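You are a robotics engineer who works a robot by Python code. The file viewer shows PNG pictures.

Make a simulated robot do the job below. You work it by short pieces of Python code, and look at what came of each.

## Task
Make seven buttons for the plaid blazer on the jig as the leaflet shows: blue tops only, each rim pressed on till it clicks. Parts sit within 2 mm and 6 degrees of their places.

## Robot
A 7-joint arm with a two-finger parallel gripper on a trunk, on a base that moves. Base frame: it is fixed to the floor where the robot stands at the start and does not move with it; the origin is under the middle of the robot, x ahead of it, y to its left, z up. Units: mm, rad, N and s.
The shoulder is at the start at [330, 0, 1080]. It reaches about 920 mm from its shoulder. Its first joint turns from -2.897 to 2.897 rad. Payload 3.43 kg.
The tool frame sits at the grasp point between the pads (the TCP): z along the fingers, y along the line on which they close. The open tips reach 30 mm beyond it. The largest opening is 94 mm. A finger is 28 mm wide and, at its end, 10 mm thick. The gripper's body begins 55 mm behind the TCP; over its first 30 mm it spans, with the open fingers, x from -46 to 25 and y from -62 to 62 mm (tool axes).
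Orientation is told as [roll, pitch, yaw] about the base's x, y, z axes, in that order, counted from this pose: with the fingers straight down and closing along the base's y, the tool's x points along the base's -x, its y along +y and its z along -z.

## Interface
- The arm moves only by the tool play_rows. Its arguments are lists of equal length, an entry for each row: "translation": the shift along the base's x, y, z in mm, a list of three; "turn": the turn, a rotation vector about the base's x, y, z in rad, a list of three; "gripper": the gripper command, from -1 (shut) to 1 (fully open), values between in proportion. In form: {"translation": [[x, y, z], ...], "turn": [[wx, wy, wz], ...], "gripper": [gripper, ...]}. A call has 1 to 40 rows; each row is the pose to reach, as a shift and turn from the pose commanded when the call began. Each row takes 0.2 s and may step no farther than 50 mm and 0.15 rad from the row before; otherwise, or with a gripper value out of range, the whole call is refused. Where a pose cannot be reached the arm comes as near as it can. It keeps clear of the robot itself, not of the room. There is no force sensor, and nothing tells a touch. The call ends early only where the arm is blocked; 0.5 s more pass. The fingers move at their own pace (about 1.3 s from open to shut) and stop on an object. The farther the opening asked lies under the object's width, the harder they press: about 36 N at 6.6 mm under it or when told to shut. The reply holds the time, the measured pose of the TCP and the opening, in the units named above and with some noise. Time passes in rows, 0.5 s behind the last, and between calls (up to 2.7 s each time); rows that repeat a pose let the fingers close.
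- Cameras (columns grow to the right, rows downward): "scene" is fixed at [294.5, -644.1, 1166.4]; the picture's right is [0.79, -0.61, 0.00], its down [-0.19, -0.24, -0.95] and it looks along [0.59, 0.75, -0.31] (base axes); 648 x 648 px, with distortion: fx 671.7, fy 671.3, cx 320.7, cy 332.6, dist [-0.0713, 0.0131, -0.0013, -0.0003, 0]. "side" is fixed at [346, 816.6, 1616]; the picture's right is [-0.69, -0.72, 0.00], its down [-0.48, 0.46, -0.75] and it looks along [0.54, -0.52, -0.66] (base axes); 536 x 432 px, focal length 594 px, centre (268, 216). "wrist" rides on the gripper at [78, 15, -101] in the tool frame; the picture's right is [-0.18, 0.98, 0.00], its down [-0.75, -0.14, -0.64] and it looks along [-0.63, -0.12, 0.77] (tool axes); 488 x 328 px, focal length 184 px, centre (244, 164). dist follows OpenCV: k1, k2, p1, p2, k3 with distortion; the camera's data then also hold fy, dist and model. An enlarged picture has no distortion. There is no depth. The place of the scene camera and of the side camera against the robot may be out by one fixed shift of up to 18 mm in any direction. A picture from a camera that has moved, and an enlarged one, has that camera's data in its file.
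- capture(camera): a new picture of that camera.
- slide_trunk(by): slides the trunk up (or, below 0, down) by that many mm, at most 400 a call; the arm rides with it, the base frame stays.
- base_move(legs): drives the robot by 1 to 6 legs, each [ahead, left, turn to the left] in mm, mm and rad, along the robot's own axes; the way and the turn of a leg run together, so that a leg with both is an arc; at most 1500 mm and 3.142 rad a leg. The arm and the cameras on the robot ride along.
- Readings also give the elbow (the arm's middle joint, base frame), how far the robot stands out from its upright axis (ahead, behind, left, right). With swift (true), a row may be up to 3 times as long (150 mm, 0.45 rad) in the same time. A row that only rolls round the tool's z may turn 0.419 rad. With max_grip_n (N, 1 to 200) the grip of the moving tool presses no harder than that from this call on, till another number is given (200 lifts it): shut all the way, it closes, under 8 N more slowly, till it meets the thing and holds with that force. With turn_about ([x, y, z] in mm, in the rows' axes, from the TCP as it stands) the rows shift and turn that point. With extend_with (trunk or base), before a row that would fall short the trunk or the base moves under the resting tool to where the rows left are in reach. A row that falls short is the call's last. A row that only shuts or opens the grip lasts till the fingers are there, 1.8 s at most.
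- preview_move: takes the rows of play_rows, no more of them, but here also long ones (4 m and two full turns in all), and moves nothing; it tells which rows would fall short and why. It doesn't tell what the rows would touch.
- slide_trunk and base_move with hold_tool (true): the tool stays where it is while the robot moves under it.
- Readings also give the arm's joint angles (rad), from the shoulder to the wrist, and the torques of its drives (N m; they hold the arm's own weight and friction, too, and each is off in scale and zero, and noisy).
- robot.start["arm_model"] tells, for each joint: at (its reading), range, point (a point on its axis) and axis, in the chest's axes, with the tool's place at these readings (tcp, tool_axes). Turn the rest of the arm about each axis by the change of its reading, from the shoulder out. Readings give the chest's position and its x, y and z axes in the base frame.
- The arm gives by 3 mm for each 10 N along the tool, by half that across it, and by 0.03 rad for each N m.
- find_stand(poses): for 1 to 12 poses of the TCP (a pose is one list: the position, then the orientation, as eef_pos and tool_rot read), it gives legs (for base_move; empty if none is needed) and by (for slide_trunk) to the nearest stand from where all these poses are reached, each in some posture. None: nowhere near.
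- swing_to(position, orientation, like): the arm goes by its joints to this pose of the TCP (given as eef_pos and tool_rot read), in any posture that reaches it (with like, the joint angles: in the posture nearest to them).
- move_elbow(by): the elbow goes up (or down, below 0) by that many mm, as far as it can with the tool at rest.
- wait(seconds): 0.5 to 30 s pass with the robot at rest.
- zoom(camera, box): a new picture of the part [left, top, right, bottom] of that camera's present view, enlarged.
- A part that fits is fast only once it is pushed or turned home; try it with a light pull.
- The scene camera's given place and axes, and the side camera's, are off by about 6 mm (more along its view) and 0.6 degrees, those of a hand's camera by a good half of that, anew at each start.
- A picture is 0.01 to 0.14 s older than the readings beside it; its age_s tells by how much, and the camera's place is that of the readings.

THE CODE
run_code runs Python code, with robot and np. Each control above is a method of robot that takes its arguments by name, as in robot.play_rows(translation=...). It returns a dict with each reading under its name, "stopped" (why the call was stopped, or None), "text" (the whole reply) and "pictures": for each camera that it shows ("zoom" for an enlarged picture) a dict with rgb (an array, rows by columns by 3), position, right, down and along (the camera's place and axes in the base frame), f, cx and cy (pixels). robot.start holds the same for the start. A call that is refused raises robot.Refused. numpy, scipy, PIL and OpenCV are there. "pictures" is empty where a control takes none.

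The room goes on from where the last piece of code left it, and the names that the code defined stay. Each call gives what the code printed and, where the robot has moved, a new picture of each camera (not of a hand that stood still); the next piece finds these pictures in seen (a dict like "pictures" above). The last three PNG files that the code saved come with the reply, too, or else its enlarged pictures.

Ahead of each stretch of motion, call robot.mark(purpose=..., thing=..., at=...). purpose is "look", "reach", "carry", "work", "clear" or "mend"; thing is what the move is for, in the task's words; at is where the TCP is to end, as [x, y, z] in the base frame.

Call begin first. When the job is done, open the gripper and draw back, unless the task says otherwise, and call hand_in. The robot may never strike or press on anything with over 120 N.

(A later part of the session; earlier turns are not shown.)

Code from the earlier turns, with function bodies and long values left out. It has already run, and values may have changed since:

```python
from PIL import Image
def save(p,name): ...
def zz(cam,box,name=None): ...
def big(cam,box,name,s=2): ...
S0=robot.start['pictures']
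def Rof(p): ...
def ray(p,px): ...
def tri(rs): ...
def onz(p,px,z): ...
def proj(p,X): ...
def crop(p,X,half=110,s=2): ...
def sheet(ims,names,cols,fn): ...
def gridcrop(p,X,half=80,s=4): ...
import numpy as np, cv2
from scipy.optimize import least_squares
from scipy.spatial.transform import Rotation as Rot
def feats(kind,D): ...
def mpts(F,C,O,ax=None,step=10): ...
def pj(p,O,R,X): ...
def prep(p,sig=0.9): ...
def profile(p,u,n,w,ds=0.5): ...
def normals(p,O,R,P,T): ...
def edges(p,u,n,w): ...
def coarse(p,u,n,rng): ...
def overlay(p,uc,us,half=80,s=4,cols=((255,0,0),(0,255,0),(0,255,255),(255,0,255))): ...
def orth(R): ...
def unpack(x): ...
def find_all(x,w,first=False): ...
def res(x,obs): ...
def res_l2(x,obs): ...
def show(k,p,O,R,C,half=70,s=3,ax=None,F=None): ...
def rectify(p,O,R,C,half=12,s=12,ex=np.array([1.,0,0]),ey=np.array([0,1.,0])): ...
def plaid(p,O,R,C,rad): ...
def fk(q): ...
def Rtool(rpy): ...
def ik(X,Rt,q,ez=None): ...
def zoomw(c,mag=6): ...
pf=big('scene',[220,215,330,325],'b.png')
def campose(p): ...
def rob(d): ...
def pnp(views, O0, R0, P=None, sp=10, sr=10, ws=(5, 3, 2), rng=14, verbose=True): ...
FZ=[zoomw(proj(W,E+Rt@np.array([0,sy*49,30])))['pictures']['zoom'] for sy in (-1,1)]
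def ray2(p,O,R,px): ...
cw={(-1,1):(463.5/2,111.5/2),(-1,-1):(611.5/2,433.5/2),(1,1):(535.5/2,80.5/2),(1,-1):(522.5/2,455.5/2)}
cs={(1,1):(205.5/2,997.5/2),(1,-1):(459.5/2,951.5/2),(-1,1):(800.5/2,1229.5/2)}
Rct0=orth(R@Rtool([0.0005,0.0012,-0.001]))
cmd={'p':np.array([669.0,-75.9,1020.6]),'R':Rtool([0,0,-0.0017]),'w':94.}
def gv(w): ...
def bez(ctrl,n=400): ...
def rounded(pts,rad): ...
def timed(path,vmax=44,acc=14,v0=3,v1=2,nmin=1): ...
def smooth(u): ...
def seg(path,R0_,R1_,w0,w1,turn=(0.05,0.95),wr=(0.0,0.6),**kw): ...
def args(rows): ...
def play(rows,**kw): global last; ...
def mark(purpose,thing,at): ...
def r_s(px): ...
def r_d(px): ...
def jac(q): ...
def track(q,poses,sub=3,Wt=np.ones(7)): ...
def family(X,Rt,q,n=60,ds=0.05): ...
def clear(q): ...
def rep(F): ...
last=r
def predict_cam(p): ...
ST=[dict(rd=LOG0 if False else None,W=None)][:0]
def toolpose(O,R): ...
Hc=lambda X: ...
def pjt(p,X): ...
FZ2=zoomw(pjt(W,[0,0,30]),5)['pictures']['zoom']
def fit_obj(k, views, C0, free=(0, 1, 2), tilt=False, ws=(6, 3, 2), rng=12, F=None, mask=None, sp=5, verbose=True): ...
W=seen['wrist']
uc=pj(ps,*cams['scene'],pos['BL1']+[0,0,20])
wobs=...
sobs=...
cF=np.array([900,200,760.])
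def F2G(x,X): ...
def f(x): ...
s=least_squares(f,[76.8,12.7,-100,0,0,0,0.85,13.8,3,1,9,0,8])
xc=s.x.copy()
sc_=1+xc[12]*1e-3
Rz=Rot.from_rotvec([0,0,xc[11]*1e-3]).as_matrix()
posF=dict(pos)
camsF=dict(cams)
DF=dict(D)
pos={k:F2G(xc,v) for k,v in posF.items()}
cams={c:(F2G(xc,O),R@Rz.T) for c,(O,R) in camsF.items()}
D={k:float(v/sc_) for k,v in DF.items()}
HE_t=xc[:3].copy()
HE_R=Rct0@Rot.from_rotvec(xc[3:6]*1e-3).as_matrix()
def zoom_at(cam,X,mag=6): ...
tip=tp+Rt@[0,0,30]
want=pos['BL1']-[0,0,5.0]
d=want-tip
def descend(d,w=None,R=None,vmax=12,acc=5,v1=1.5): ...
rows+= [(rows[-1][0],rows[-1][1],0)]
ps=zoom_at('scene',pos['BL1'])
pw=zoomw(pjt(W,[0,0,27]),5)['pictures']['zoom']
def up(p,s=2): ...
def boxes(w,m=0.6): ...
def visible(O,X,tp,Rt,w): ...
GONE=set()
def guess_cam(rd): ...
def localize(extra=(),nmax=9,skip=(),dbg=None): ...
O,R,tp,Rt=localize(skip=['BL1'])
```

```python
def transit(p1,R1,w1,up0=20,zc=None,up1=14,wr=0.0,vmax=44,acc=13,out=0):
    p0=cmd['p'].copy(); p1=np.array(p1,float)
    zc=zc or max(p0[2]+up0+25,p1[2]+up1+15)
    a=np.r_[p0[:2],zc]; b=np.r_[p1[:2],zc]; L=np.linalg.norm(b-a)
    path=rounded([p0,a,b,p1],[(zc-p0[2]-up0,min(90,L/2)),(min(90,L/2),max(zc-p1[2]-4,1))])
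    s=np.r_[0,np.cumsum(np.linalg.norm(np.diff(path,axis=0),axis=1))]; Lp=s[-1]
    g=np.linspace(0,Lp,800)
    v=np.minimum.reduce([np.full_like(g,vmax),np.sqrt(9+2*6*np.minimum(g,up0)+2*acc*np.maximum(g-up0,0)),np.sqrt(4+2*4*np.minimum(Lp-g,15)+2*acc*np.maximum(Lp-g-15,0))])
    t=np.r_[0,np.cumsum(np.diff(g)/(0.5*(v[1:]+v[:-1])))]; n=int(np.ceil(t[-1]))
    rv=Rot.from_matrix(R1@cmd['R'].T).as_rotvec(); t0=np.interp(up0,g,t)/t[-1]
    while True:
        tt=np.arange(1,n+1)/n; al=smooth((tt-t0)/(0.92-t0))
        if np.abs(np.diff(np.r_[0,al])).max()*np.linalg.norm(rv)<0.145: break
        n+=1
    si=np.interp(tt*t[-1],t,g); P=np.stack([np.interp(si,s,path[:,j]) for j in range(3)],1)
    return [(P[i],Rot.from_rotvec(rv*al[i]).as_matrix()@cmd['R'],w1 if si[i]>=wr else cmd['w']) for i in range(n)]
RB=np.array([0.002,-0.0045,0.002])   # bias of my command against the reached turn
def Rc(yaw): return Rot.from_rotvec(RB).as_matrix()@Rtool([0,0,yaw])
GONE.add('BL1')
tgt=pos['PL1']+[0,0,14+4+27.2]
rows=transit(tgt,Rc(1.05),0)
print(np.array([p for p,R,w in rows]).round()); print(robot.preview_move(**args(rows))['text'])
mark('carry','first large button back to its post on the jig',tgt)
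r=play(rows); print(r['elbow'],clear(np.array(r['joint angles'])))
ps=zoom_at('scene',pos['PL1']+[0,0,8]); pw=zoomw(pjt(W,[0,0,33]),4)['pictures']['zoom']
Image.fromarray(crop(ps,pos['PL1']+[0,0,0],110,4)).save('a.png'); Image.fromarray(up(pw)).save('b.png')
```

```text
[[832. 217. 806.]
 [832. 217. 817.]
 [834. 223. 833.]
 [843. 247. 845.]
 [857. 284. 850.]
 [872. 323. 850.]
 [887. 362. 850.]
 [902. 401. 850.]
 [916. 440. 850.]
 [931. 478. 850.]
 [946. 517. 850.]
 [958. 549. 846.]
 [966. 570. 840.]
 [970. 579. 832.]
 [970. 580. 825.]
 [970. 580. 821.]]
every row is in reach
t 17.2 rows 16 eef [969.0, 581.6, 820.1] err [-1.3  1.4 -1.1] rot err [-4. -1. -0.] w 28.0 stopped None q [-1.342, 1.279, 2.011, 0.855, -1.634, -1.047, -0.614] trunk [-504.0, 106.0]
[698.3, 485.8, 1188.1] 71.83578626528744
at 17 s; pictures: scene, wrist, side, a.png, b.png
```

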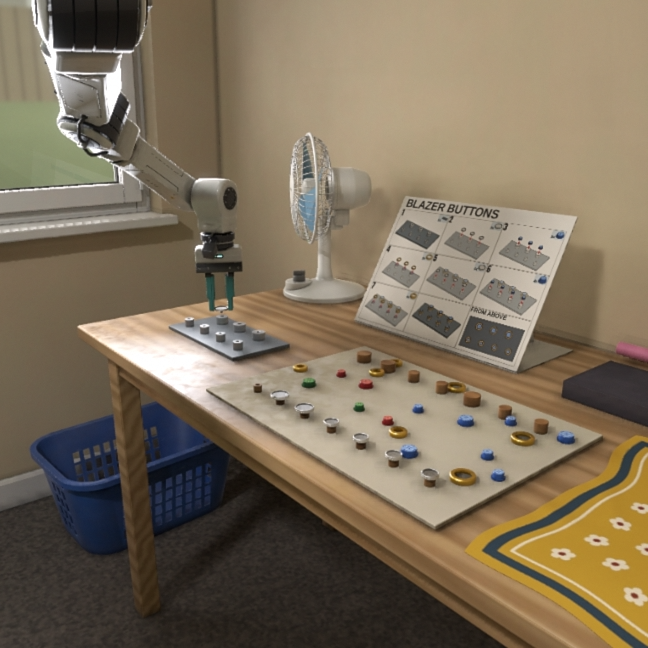

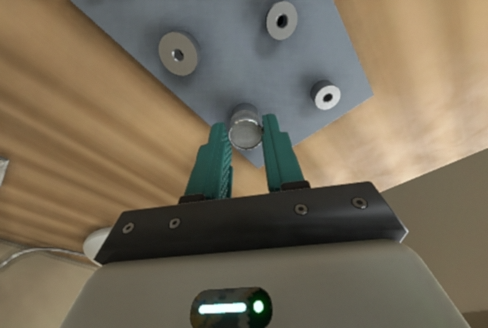

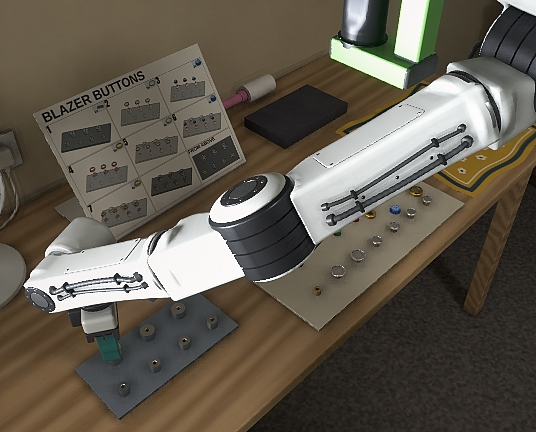

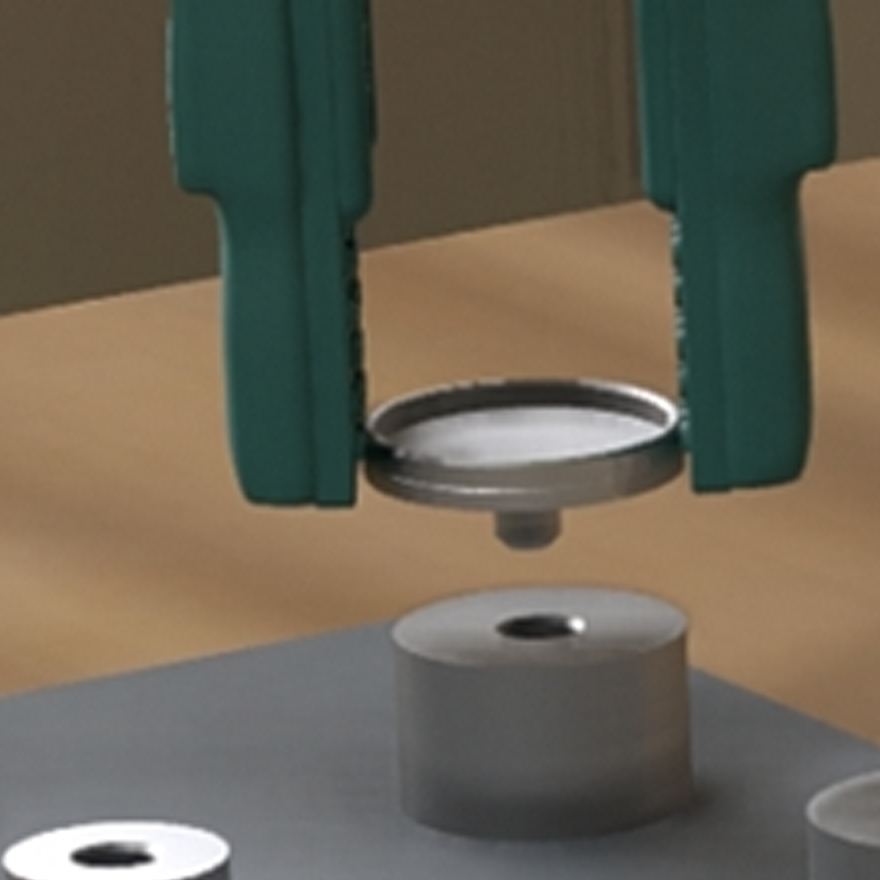

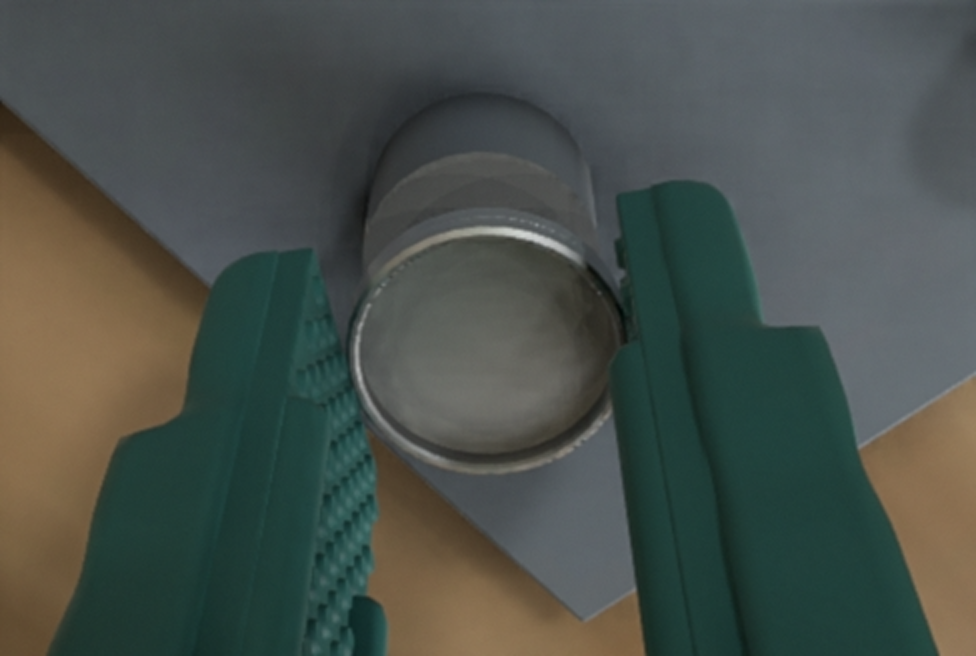

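```python
_feats=feats
def feats(kind,D):
    if kind[0]=='B':
        dr=D['dr'] if kind[1]=='L' else 0.; R=D['B_r']+dr
        return [('c',R,-D['B_h'],(0,80)),('s',R,(-1,-3.5),None),('c',D['B_ri']+dr,-D['B_d'],(125,180)),('c',D['B_ri']+dr+D['B_e'],D['B_ez'],(120,180))]
    return _feats(kind,D)
D['B_e']=0.25; D['B_ez']=0.15
O,R,tp,Rt=localize(skip=['PL1'],dbg='c.png')
msk=lambda Oc,X: visible(Oc,X,tp,Rt,last['gripper_width']+1.0)
C,ax=fit_obj('BL1',[(pw,O,R),(ps,*cams['scene'])],tp+Rt@[0,0,27.2],tilt=True,mask=msk,rng=5,ws=(4,3,2))
print('in tool',(Rt.T@(C-tp)).round(2),'vs post',(C-pos['PL1']).round(2))
Image.fromarray(show('BL1',pw,O,R,C,110,4,ax)).save('a.png')
sheet([show('BL1',ps,*cams['scene'],C,70,6,ax),show('PL1',ps,*cams['scene'],pos['PL1'],70,6)],['',''],2,'b.png')
```

```text
loc ['PL2', 'PS1'] tcp [970.09 581.29 821.05] vs reading [ 1.09 -0.31  0.95] vs cmd [-0.18  1.07 -0.16] rot vs cmd [-4.3 -1.8 -1.2]
BL1 fit [969.89 580.84 794.77] shift [-0.38 -0.38  0.93] tilt deg [ 0.2 -0.2] cost/pt 0.068
in tool [ 0.52  0.13 26.27] vs post [-0.38  0.62 18.77]
at 17 s; pictures: c.png, a.png, b.png
```

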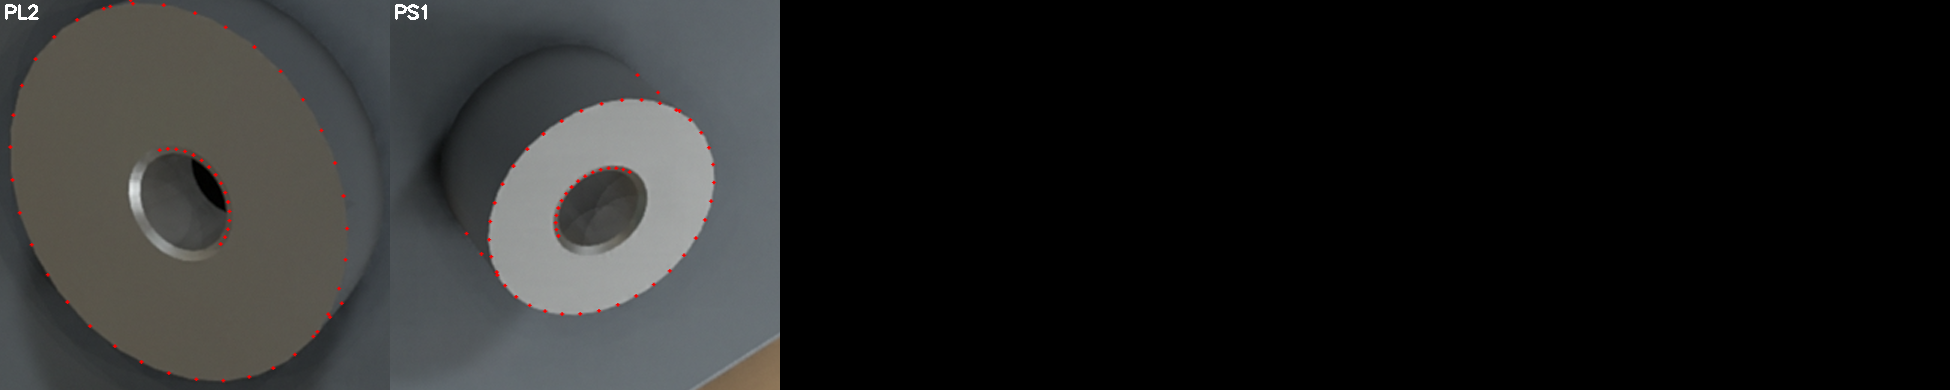

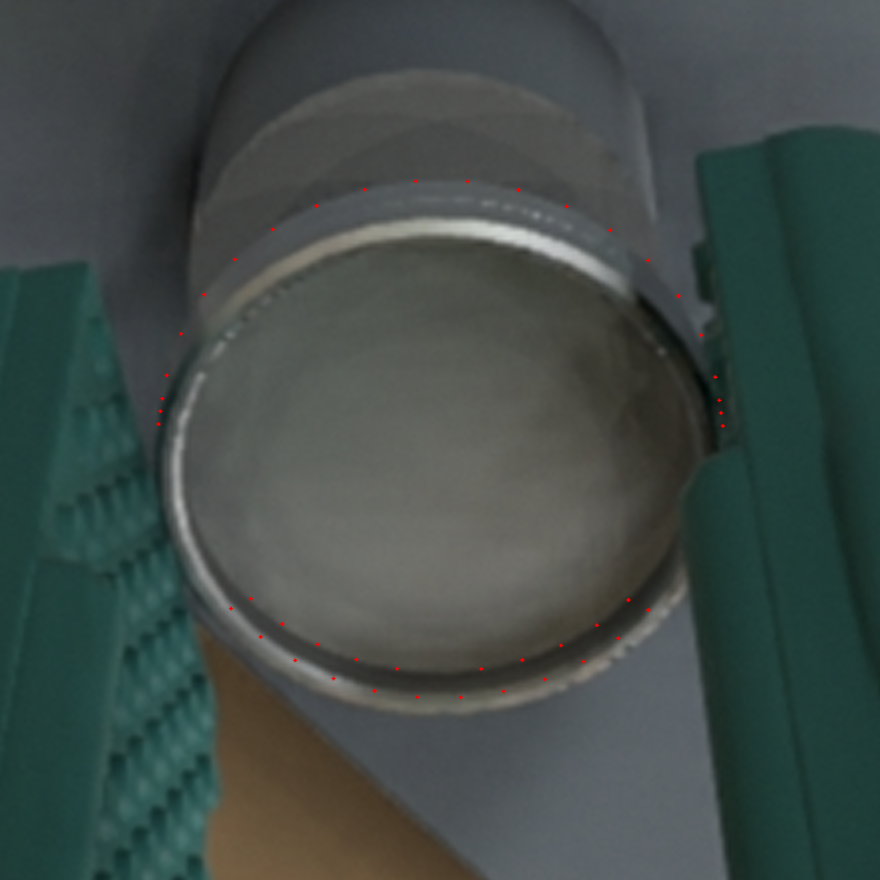

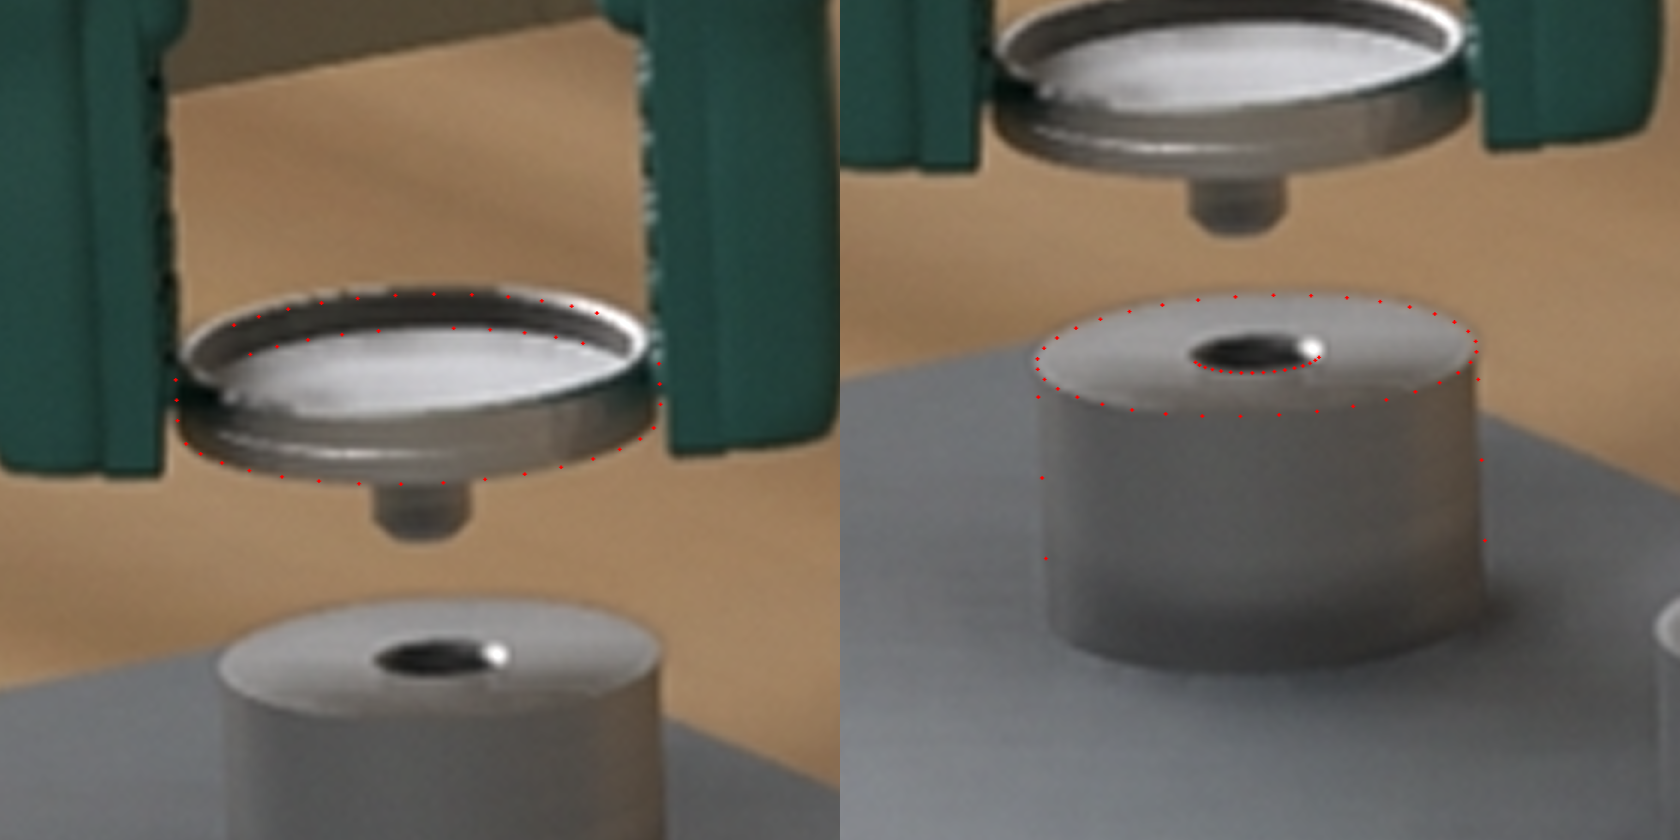

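```python
def localize(extra=(),nmax=9,skip=(),dbg=None,held=None,hp=None):
    # held=(radius,z in tool): hides edges behind the held part
    Og,Rg=guess_cam(last); tp,Rt=toolpose(Og,Rg); w=last['gripper_width']; cand=[]
    def vis(X):
        v=visible(Og,X,tp,Rt,w)
        if held:
            o=Rt.T@(Og-tp); x=(X-tp)@Rt
            for z in held[1]:
                q=o+(x-o)*((z-o[2])/(x[:,2]-o[2]))[:,None]; v&=np.hypot(q[:,0],q[:,1])>held[0]+1.5
        return v
    for k in pos:
        if k in GONE or k in skip: continue
        X=mpts(feats(k,D),pos[k],Og)[0]
        if ((X-Og)@Rg[2]).min()<30: continue
        u=pj(W,Og,Rg,X); m=vis(X)&(u[:,0]>1)&(u[:,1]>1)&(u[:,0]<487)&(u[:,1]<327)
        if m.mean()<0.25: continue
        cand.append((np.linalg.norm(pos[k]-Og)+(60 if k[0]=='B' else 0),k,u[m],m))
    cand.sort(key=lambda a:a[0]); V=[];M=[]
    for _,k,u,m in cand[:nmax]:
        ext=u.max(0)-u.min(0); mag=min(6,488/(ext[0]+12),328/(ext[1]+12))
        V.append((k,zoomw((u.max(0)+u.min(0))/2,mag)['pictures']['zoom'])); M.append(m)
    x=np.zeros(6)
    def cam(x): return Og+x[:3],Rg@Rot.from_rotvec(x[3:]*1e-3).as_matrix().T
    for it,wd in enumerate((4,4,3,2)):
        O,R=cam(x); ob=[]
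        for (k,p),m in zip(V,M):
            X,T,I=mpts(feats(k,D),pos[k],O); X,T=X[m],T[m]; u,n=normals(p,O,R,X,T)
            if it==0:
                if m.mean()<0.8: continue
                u=u+coarse(p,u,n,14)
            e,wt=edges(p,u,n,wd); ob.append((p,X,e,n,wt))
        def f(x):
            O,R=cam(x); r=[]
            for p,X,e,n,wt in ob:
                d=((pj(p,O,R,X)-e)*n).sum(1); r.append(wt*0.5*(rob(d/0.5) if it else rob(d/3)))
            return np.concatenate(r+[x/np.array([0.8]*3+[1.5]*3)])
        s=least_squares(f,x); x=s.x
    O,R=cam(x); tp2,Rt2=toolpose(O,R)
    print('loc',[k for k,_ in V],'c',round(s.cost/len(s.fun),3),'tcp',tp2.round(2),'vs reading',(tp2-tp).round(2),'vs cmd',(tp2-cmd['p']).round(2),'rot vs cmd',(Rot.from_matrix(Rt2@cmd['R'].T).as_rotvec()*1e3).round(1))
    if dbg: sheet([show(k,p,O,R,pos[k],130,1.5) for k,p in V],[k for k,_ in V],4,dbg)
    ST.append(dict(cam=(O,R),eef=np.array(last['eef_pos']),rot=last['tool_rot'],cmd=dict(cmd),tcp=tp2))
    return O,R,tp2,Rt2
def rad(k): return {'B':D['B_r'],'T':D['T_f'],'R':D['R_r'],'P':D['P_r']}[k[0]]+(D['dr'] if k[1]=='L' else 0)
def hgt(k): return D[k[0]+'_h']
def look_held(k,zt,target,skip=(),tilt=True,img=True,side=False):
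    # zt: expected tool z of the part's top
    O,R,tp,Rt=localize(held=(rad(k),(zt,zt+hgt(k))),skip=skip)
    C0=tp+Rt@[0,0,zt]
    ps=zoom_at('scene',C0-[0,0,6]); pw=zoomw(pjt(W,[0,0,zt+4]),5 if k[1]=='L' else 6)['pictures']['zoom']
    msk=lambda Oc,X: visible(Oc,X,tp,Rt,last['gripper_width']+1.0)
    C,ax=fit_obj(k,[(pw,O,R),(ps,*cams['scene'])],C0,tilt=True,mask=msk,rng=10,ws=(4,3,2))
    ct=Rt.T@(C-tp); Cb=C-ax*hgt(k)
    print('in tool',ct.round(2),'bottom vs target',(Cb-target).round(2))
    if img:
        a=show(k,pw,O,R,C,140,2.5,ax); P=mpts(feats(k,D),C,cams['scene'][0],ax)[0]
        b=overlay(ps,pj(ps,*cams['scene'],C-[0,0,8]),[pj(ps,*cams['scene'],P)],70,5)
        Image.fromarray(np.hstack([a,b])).save('a.png')
    return dict(C=C,ax=ax,Cb=Cb,ct=ct,tp=tp,Rt=Rt,O=O,R=R,pw=pw,ps=ps)
h=look_held('BL1',26.5,pos['PL1'],img=False)
d=pos['PL1']+[0,0,8.5]-h['Cb']
rows=descend(d,vmax=4,acc=3,v1=1); mark('carry','first large button back to its post on the jig',rows[-1][0]); r=play(rows)
h=look_held('BL1',26.5,pos['PL1'])
```

```text
loc ['PS2', 'PL2', 'PL1', 'PS1'] c 0.062 tcp [970.07 581.32 821.04] vs reading [ 1.07 -0.28  0.94] vs cmd [-0.2   1.1  -0.17] rot vs cmd [-4.6 -2.  -1.2]
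BL1 fit [969.93 580.92 794.62] shift [-0.31 -0.33  0.08] tilt deg [ 0.3 -0.3] cost/pt 0.077
in tool [ 0.44  0.11 26.42] bottom vs target [-0.36  0.72 14.65]
t 18.1 rows 3 eef [970.2, 580.6, 816.6] err [-0.4  1.1  1.5] rot err [-3. -3.  1.] w 28.0 stopped None q [-1.335, 1.269, 2.009, 0.841, -1.632, -1.042, -0.609] trunk [-504.0, 106.0]
loc ['PS2', 'PL2', 'PL1', 'PS1'] c 0.068 tcp [970.65 580.23 815.77] vs reading [ 0.45 -0.37 -0.83] vs cmd [0.03 0.73 0.71] rot vs cmd [-4.  -3.3 -1.4]
BL1 fit [970.51 579.71 789.6 ] shift [-0.35 -0.47  0.33] tilt deg [ 0.4 -0.3] cost/pt 0.085
in tool [ 0.58  0.07 26.16] bottom vs target [ 0.21 -0.49  9.64]
at 18 s; pictures: scene, wrist, side, a.png
```

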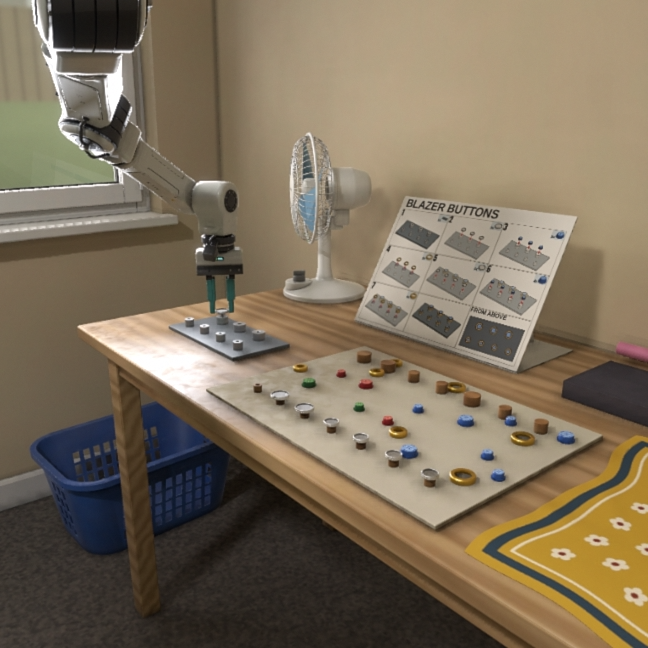

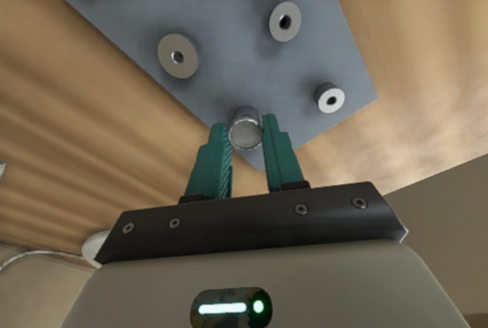

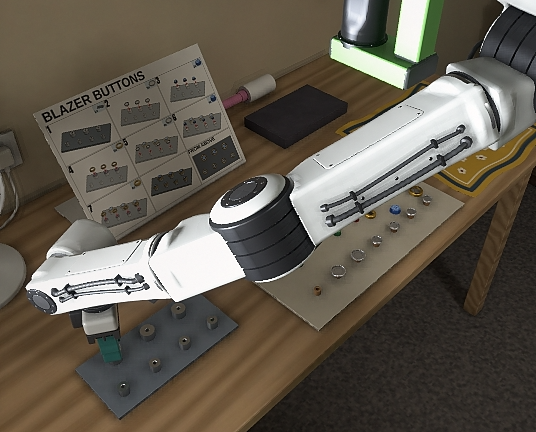

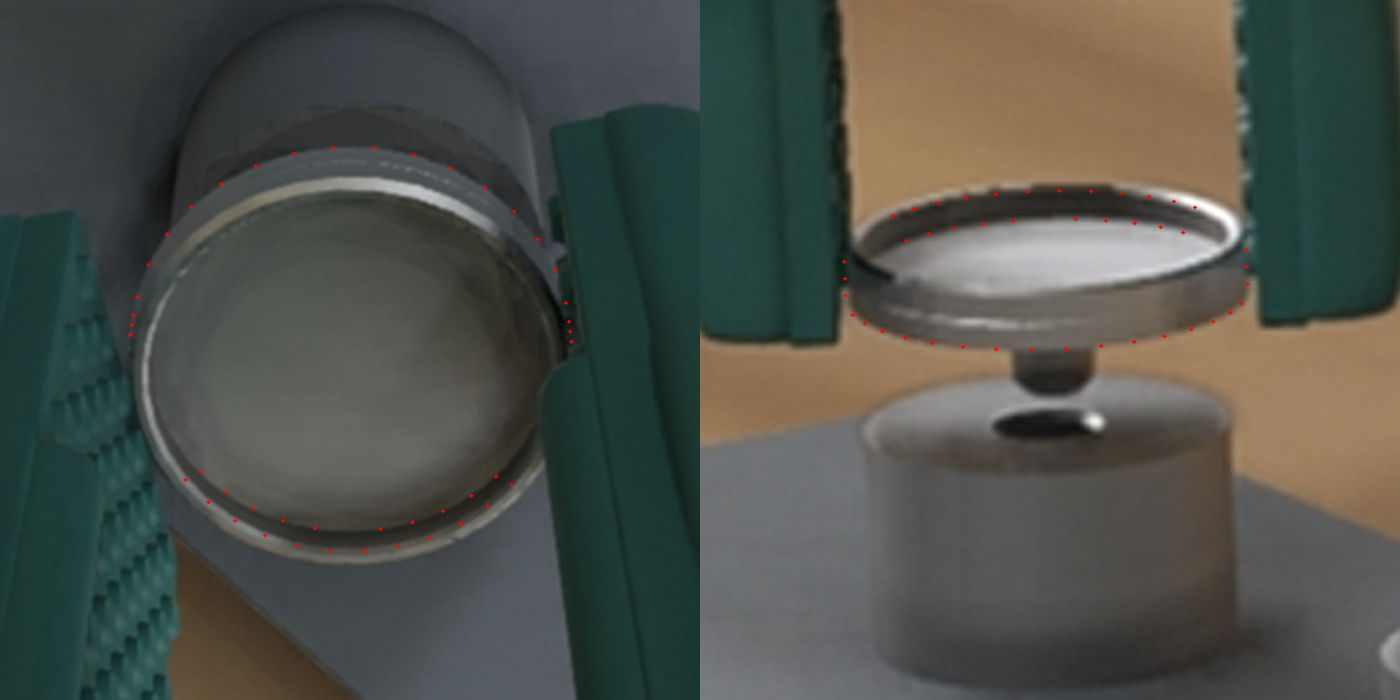

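```python
d=(pos['PL1']-h['Cb'])*[0.75,0.75,1]+[0,0,-0.2]
rows=descend(d,vmax=3,acc=3,v1=1); mark('carry','first large button back on to its post',rows[-1][0]); r=play(rows)
h=look_held('BL1',26.3,pos['PL1'])
```

```text
t 19.1 rows 4 eef [970.5, 582.2, 806.8] err [0.  2.3 1.6] rot err [-3. -1. -3.] w 28.0 stopped None q [-1.325, 1.248, 2.004, 0.808, -1.628, -1.033, -0.592] trunk [-504.0, 106.0]
loc ['PS2', 'PL2', 'PS1'] c 0.075 tcp [970.66 580.72 806.46] vs reading [ 0.16 -1.48 -0.34] vs cmd [0.19 0.85 1.24] rot vs cmd [-4.2 -1.7 -2.1]
BL1 fit [970.61 580.33 779.98] shift [-0.21 -0.33 -0.18] tilt deg [ 0.6 -0.3] cost/pt 0.092
in tool [3.900e-01 2.000e-02 2.648e+01] bottom vs target [0.3  0.13 0.02]
at 19 s; pictures: scene, wrist, side, a.png
```

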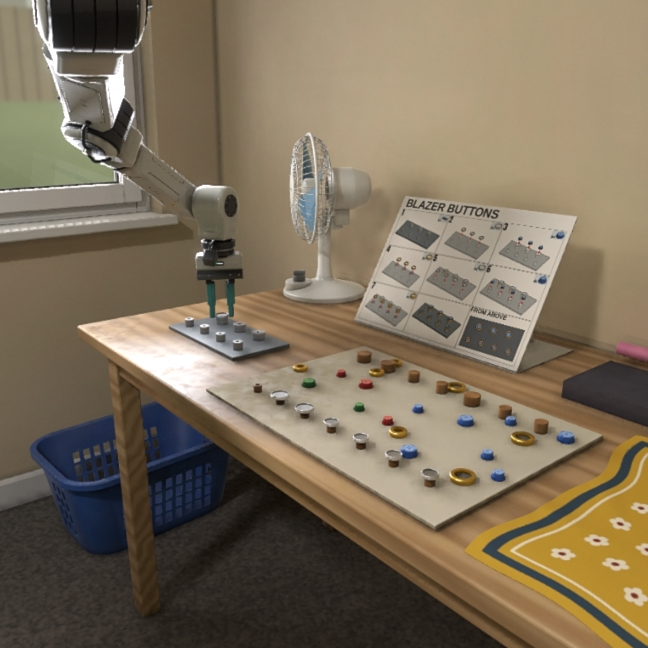

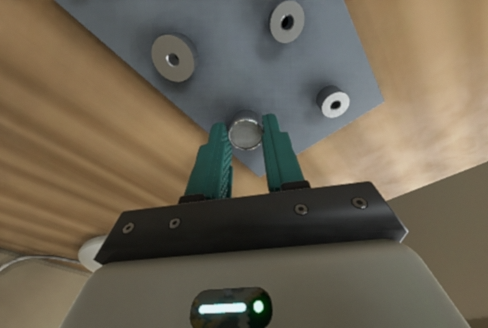

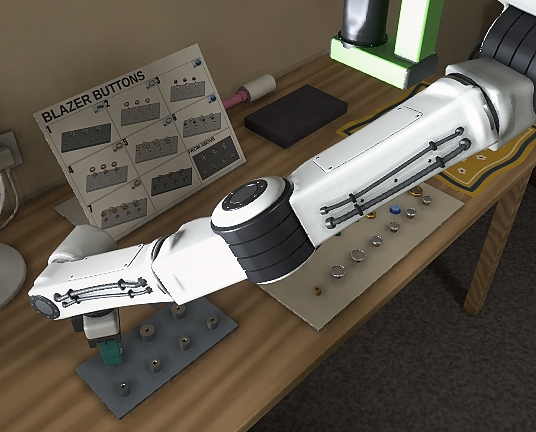

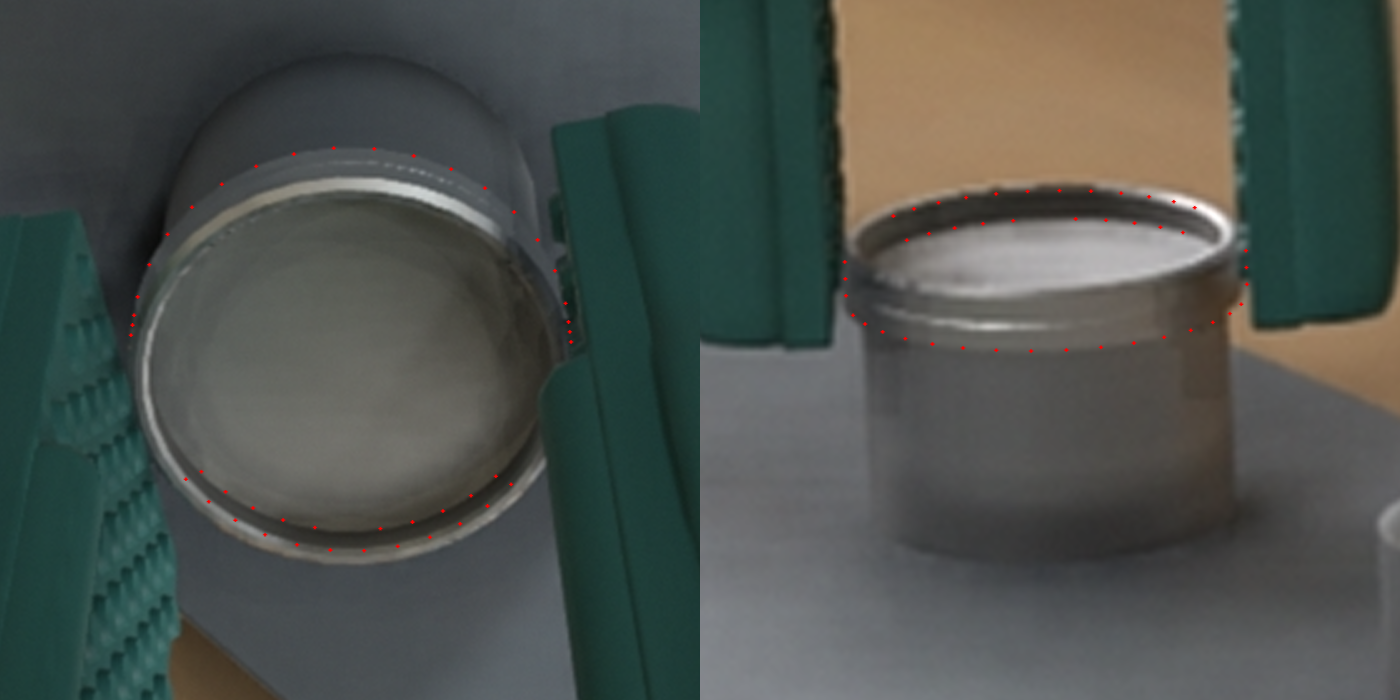

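```python
D['B_r']=10.56
RBm=np.array([0.002,-0.004,0.002]); RBj=np.array([0.004,0.002,0.0015])
def Rm(yaw): return Rot.from_rotvec(RBm).as_matrix()@Rtool([0,0,yaw])
def Rj(yaw): return Rot.from_rotvec(RBj).as_matrix()@Rtool([0,0,yaw])
BIASm=np.array([-0.6,1.0,-0.3]); BIASj=np.array([-0.1,0.9,0.3])
NAME={'BL':'large button back','BS':'small button back','TL':'large blue top','TS':'small blue top','RL':'large rim','RS':'small rim'}
TIPD={'B':4.2,'T':5.2,'R':5.6}     # how far the tips reach under the part's top
def grasp_tcp(k): return pos[k]+[0,0,30-TIPD[k[0]]]
def release_and_reach(done,k,yaw,w,wopen,dz=0.,up0=12,zc=None):
    p0=cmd['p'].copy()
    tgt=grasp_tcp(k)-BIASm+[0,0,dz]
    mark('clear',NAME[done[:2]]+' let go on the jig',p0)
    pre=[(p0,cmd['R'],wopen)]
    w0=cmd['w']; cmd['w']=wopen
    rows=transit(tgt,Rm(yaw),w,up0=up0,up1=20,zc=zc or 848,wr=up0+15); cmd['w']=w0
    mark('reach',NAME[k[:2]],tgt)
    r=play(pre+rows); print('elbow',r['elbow'],round(clear(np.array(r['joint angles']))))
def look_pick(k,img=True):
    O,R,tp,Rt=localize()
    pw=zoomw(pjt(W,[0,0,29]),4)['pictures']['zoom']; ps=zoom_at('scene',pos[k])
    ct=Rt.T@(pos[k]-tp); print('part in tool',ct.round(2),'tips under top',round(30-ct[2],2))
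    if img:
        a=show(k,pw,O,R,pos[k],140,2.5); P=mpts(feats(k,D),pos[k],cams['scene'][0])[0]
        b=overlay(ps,pj(ps,*cams['scene'],pos[k]),[pj(ps,*cams['scene'],P)],140,2.5)
        Image.fromarray(np.hstack([a,b])).save('a.png')
    return dict(O=O,R=R,tp=tp,Rt=Rt,ct=ct,pw=pw,ps=ps)
release_and_reach('BL1','BL2',1.0,42,42)
g=look_pick('BL2')
Image.fromarray(crop(zoom_at('scene',pos['PL1']),pos['PL1'],70,5)).save('b.png')
```

```text
t 23.5 rows 18 eef [830.7, 155.6, 797.1] err [-1.3  0.1 -2.8] rot err [ 1. -2. -3.] w 41.7 stopped None q [-1.178, 1.154, 2.251, 2.037, -0.846, -1.234, -2.142] trunk [-504.0, 106.0]
elbow [737.7, 444.8, 1137.3] 95
loc ['TSg', 'BL3', 'BL2', 'TSr2', 'TLr', 'RL1'] c 0.157 tcp [831.58 155.94 798.55] vs reading [0.88 0.34 1.45] vs cmd [-0.39  0.44 -1.34] rot vs cmd [ 2.4 -0.1 -1.2]
part in tool [-0.21  0.51 24.76] tips under top 5.24
at 24 s; pictures: scene, wrist, side, a.png, b.png
```

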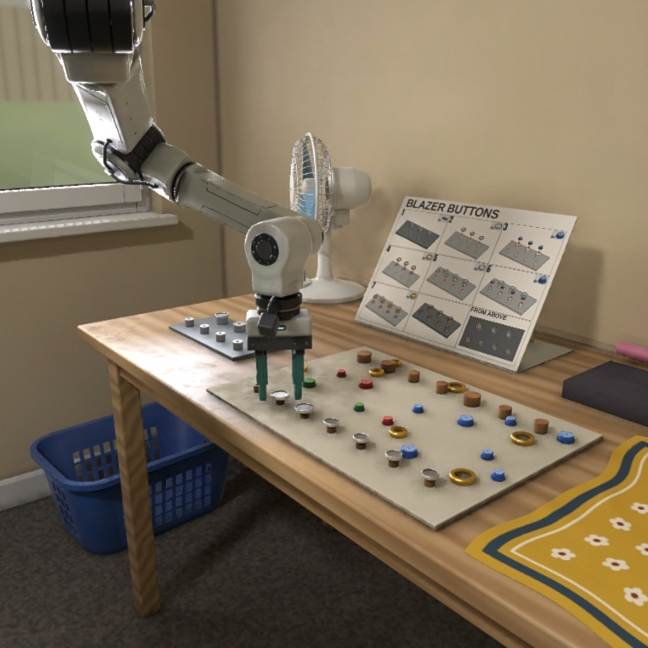

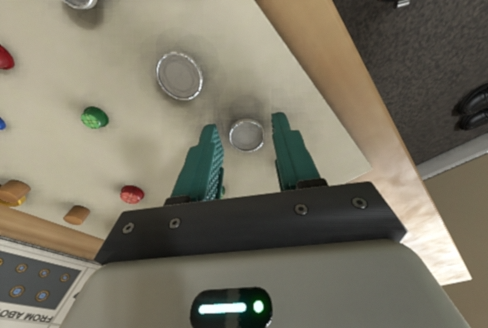

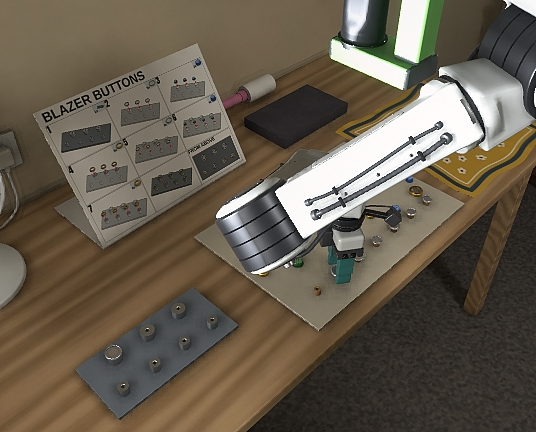

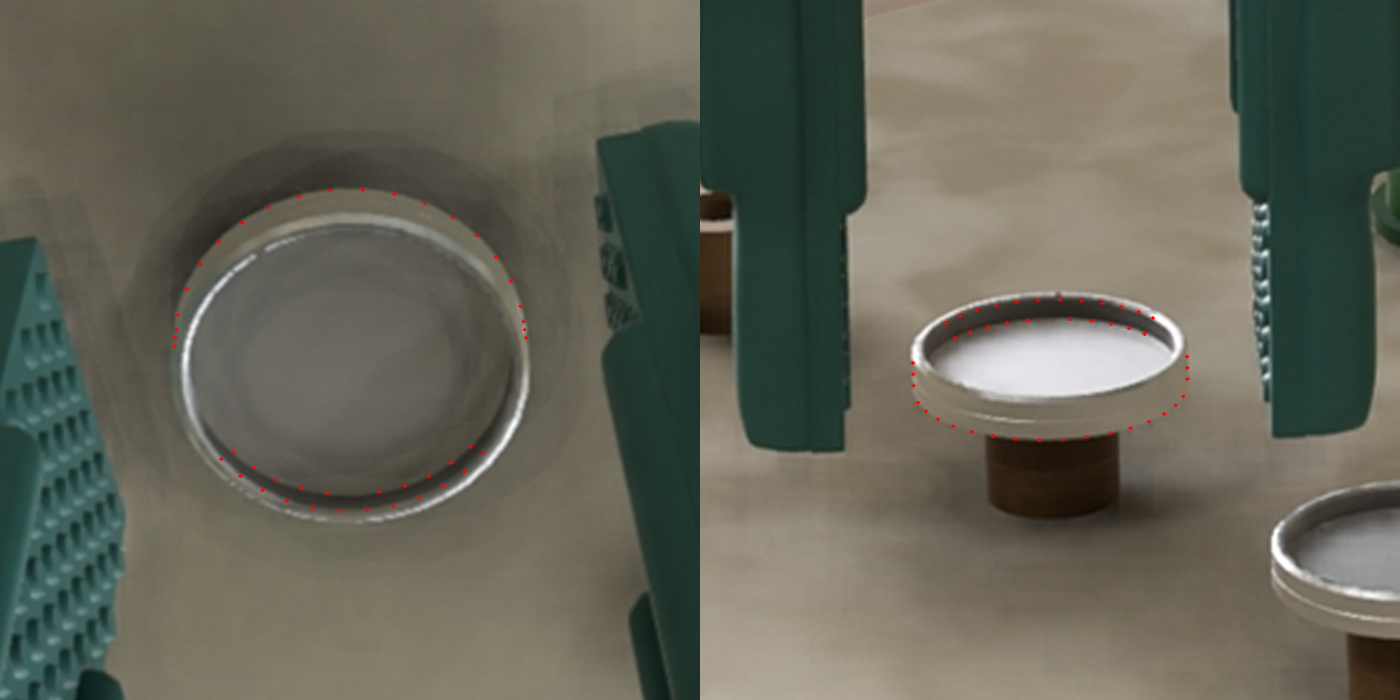

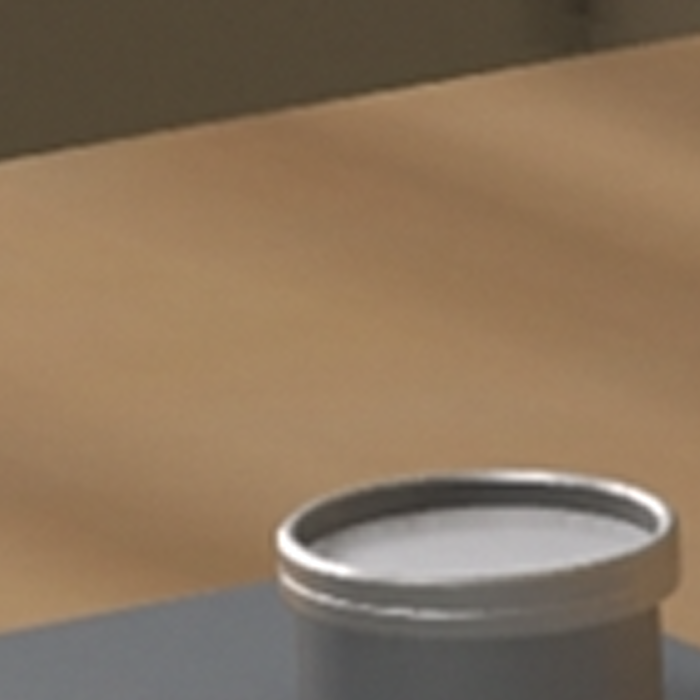

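```python
def grip_and_carry(k,g,target,yaw,gap,force,up0=14,zc=None,corr=None):
    # target: where the part's bottom is to end; stops gap above it
    p0=cmd['p'].copy(); pre=[]
    ct=g['ct'].copy()
    if corr is not None:
        p0=p0+corr; pre=[(p0,cmd['R'],cmd['w'])]; ct=ct-g['Rt'].T@corr
    ct[1]=0
    R1=Rj(yaw)
    tgt=target+[0,0,gap+hgt(k)]-Rtool([0,0,yaw])@ct-BIASj
    sv=dict(cmd); cmd['p']=p0; cmd['w']=0
    rows=transit(tgt,R1,0,up0=up0,up1=12,zc=zc or 850); cmd.update(sv)
    mark('carry',NAME[k[:2]]+' to its place on the jig',tgt)
    GONE.add(k)
    r=play(pre+[(p0,cmd['R'],0)]+rows,max_grip_n=force); print('elbow',r['elbow'],round(clear(np.array(r['joint angles']))))
    return ct[2]
GONE.add('PL1'); pos['BLa']=pos['PL1']+[0,0,D['B_h']]
pos['BLa']=fit_obj('BLa',[(zoom_at(c,pos['BLa']),*cams[c]) for c in cams],pos['BLa'],rng=4,ws=(3,2))
print(pos['BLa']-pos['PL1'])
zt=grip_and_carry('BL2',g,pos['PL2'],1.03,11,12)
h=look_held('BL2',zt,pos['PL2'])
```

```text
BLa fit [971.96 580.26 779.85] shift [ 1.69  0.04 -0.12] tilt deg  cost/pt 0.171
[1.68780248 0.03932031 3.84253645]
t 28.5 rows 16 eef [971.5, 511.7, 814.1] err [-0.1  2.5 -1.3] rot err [-1. -4.  3.] w 28.1 stopped None q [-1.354, 1.316, 2.079, 1.11, -1.546, -1.005, -0.867] trunk [-504.0, 106.0]
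elbow [690.2, 489.8, 1197.2] 67
loc ['PS3', 'PL3', 'PL2', 'PS2', 'PS1'] c 0.084 tcp [971.52 511.3  815.38] vs reading [ 0.02 -0.4   1.28] vs cmd [-0.07  2.11 -0.05] rot vs cmd [ 0.1 -3.6  2.7]
BL2 fit [971.34 511.4  790.15] shift [-0.21 -0.   -0.47] tilt deg [ 0.3 -0.4] cost/pt 0.081
in tool [ 0.11  0.18 25.23] bottom vs target [-0.27  1.16 10.18]
at 28 s; pictures: scene, wrist, side, a.png
```

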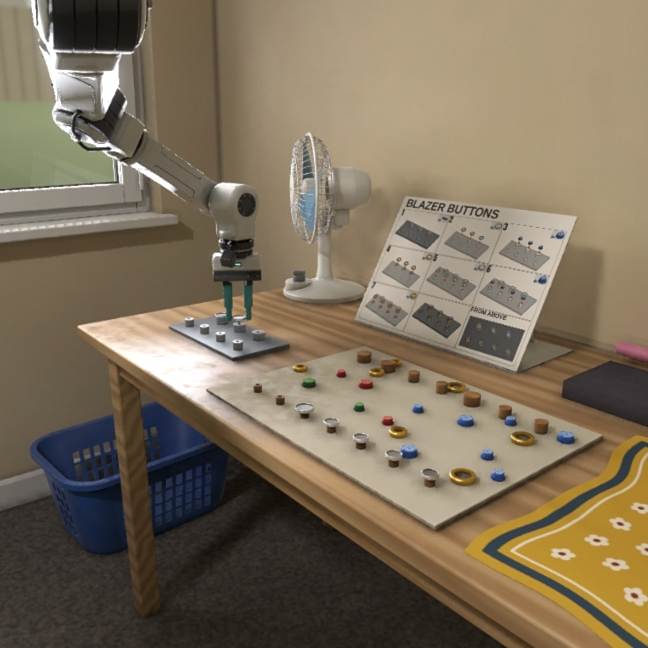

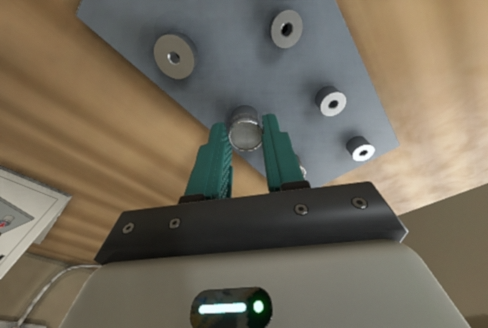

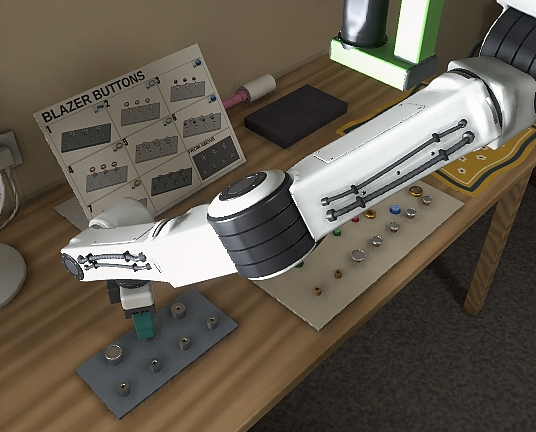

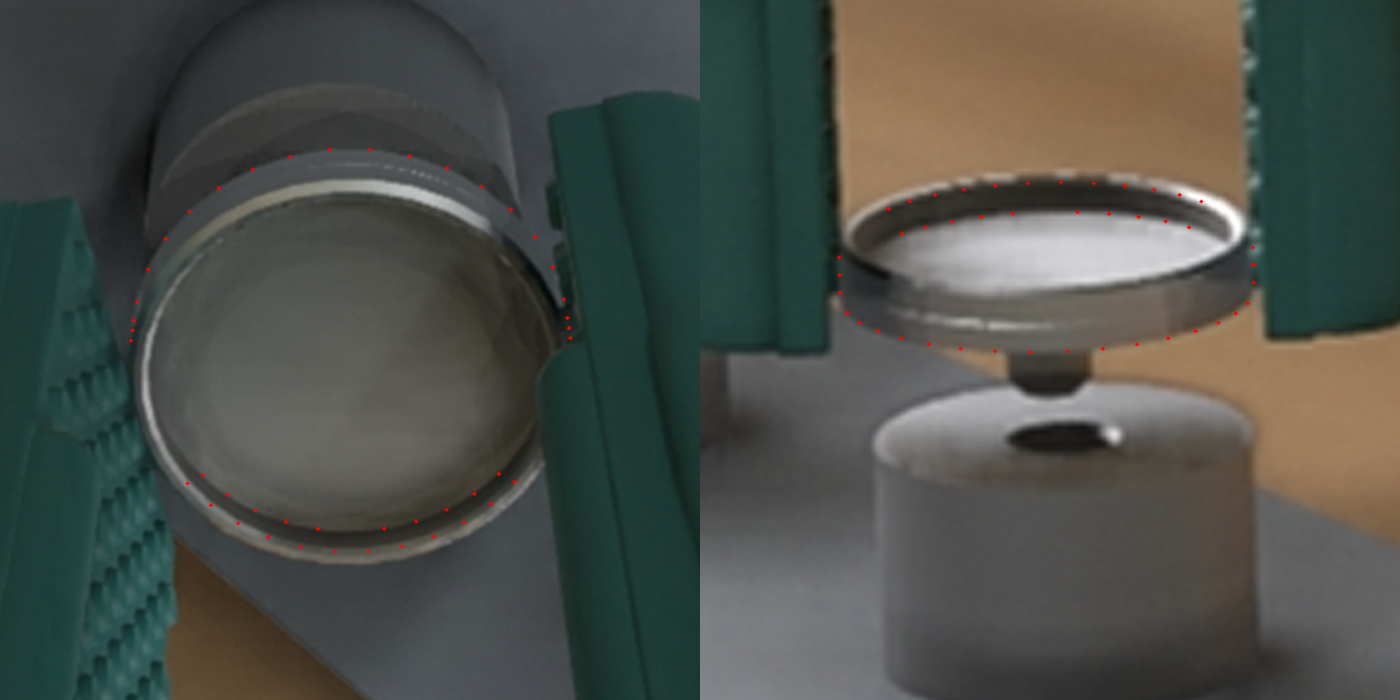

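```python
def step(d,purpose,thing,vmax=3,nmin=2):
    p0=cmd['p']; path=bez([p0,p0+[d[0],d[1],d[2]*0.2],p0+[d[0],d[1],d[2]*0.5],p0+d])
    rows=seg(path,cmd['R'],cmd['R'],cmd['w'],cmd['w'],vmax=vmax,acc=3,v0=2,v1=1,nmin=nmin)
    mark(purpose,thing,rows[-1][0]); return play(rows)
e=pos['PL2']-h['Cb']
step(np.array([e[0]*0.6,e[1]*0.6,e[2]+7.0]),'carry','large button back on to its post')
h=look_held('BL2',25.2,pos['PL2'],skip=['BLa'])
pd=zoom_at('side',pos['BLa']); C0=pos['PL1']+[0,0,D['B_h']]
Image.fromarray(show('BL1',pd,*cams['side'],C0,70,5)).save('b.png')
```

```text
t 29.3 rows 2 eef [971.8, 511.6, 812.8] err [0.1 3.1 0.6] rot err [-0. -3.  3.] w 28.1 stopped None q [-1.351, 1.311, 2.079, 1.107, -1.543, -1.004, -0.871] trunk [-504.0, 106.0]
loc ['PS3', 'PL3', 'PL2', 'PS2', 'PS1'] c 0.091 tcp [972.13 509.61 812.67] vs reading [ 0.33 -1.99 -0.13] vs cmd [0.39 1.12 0.43] rot vs cmd [-0.1 -2.8  3.1]
BL2 fit [972.23 510.   786.62] shift [ 0.08  0.29 -0.85] tilt deg [ 0.2 -0.7] cost/pt 0.076
in tool [-0.29  0.08 26.05] bottom vs target [ 0.63 -0.22  6.65]
at 29 s; pictures: scene, wrist, side, a.png, b.png
```

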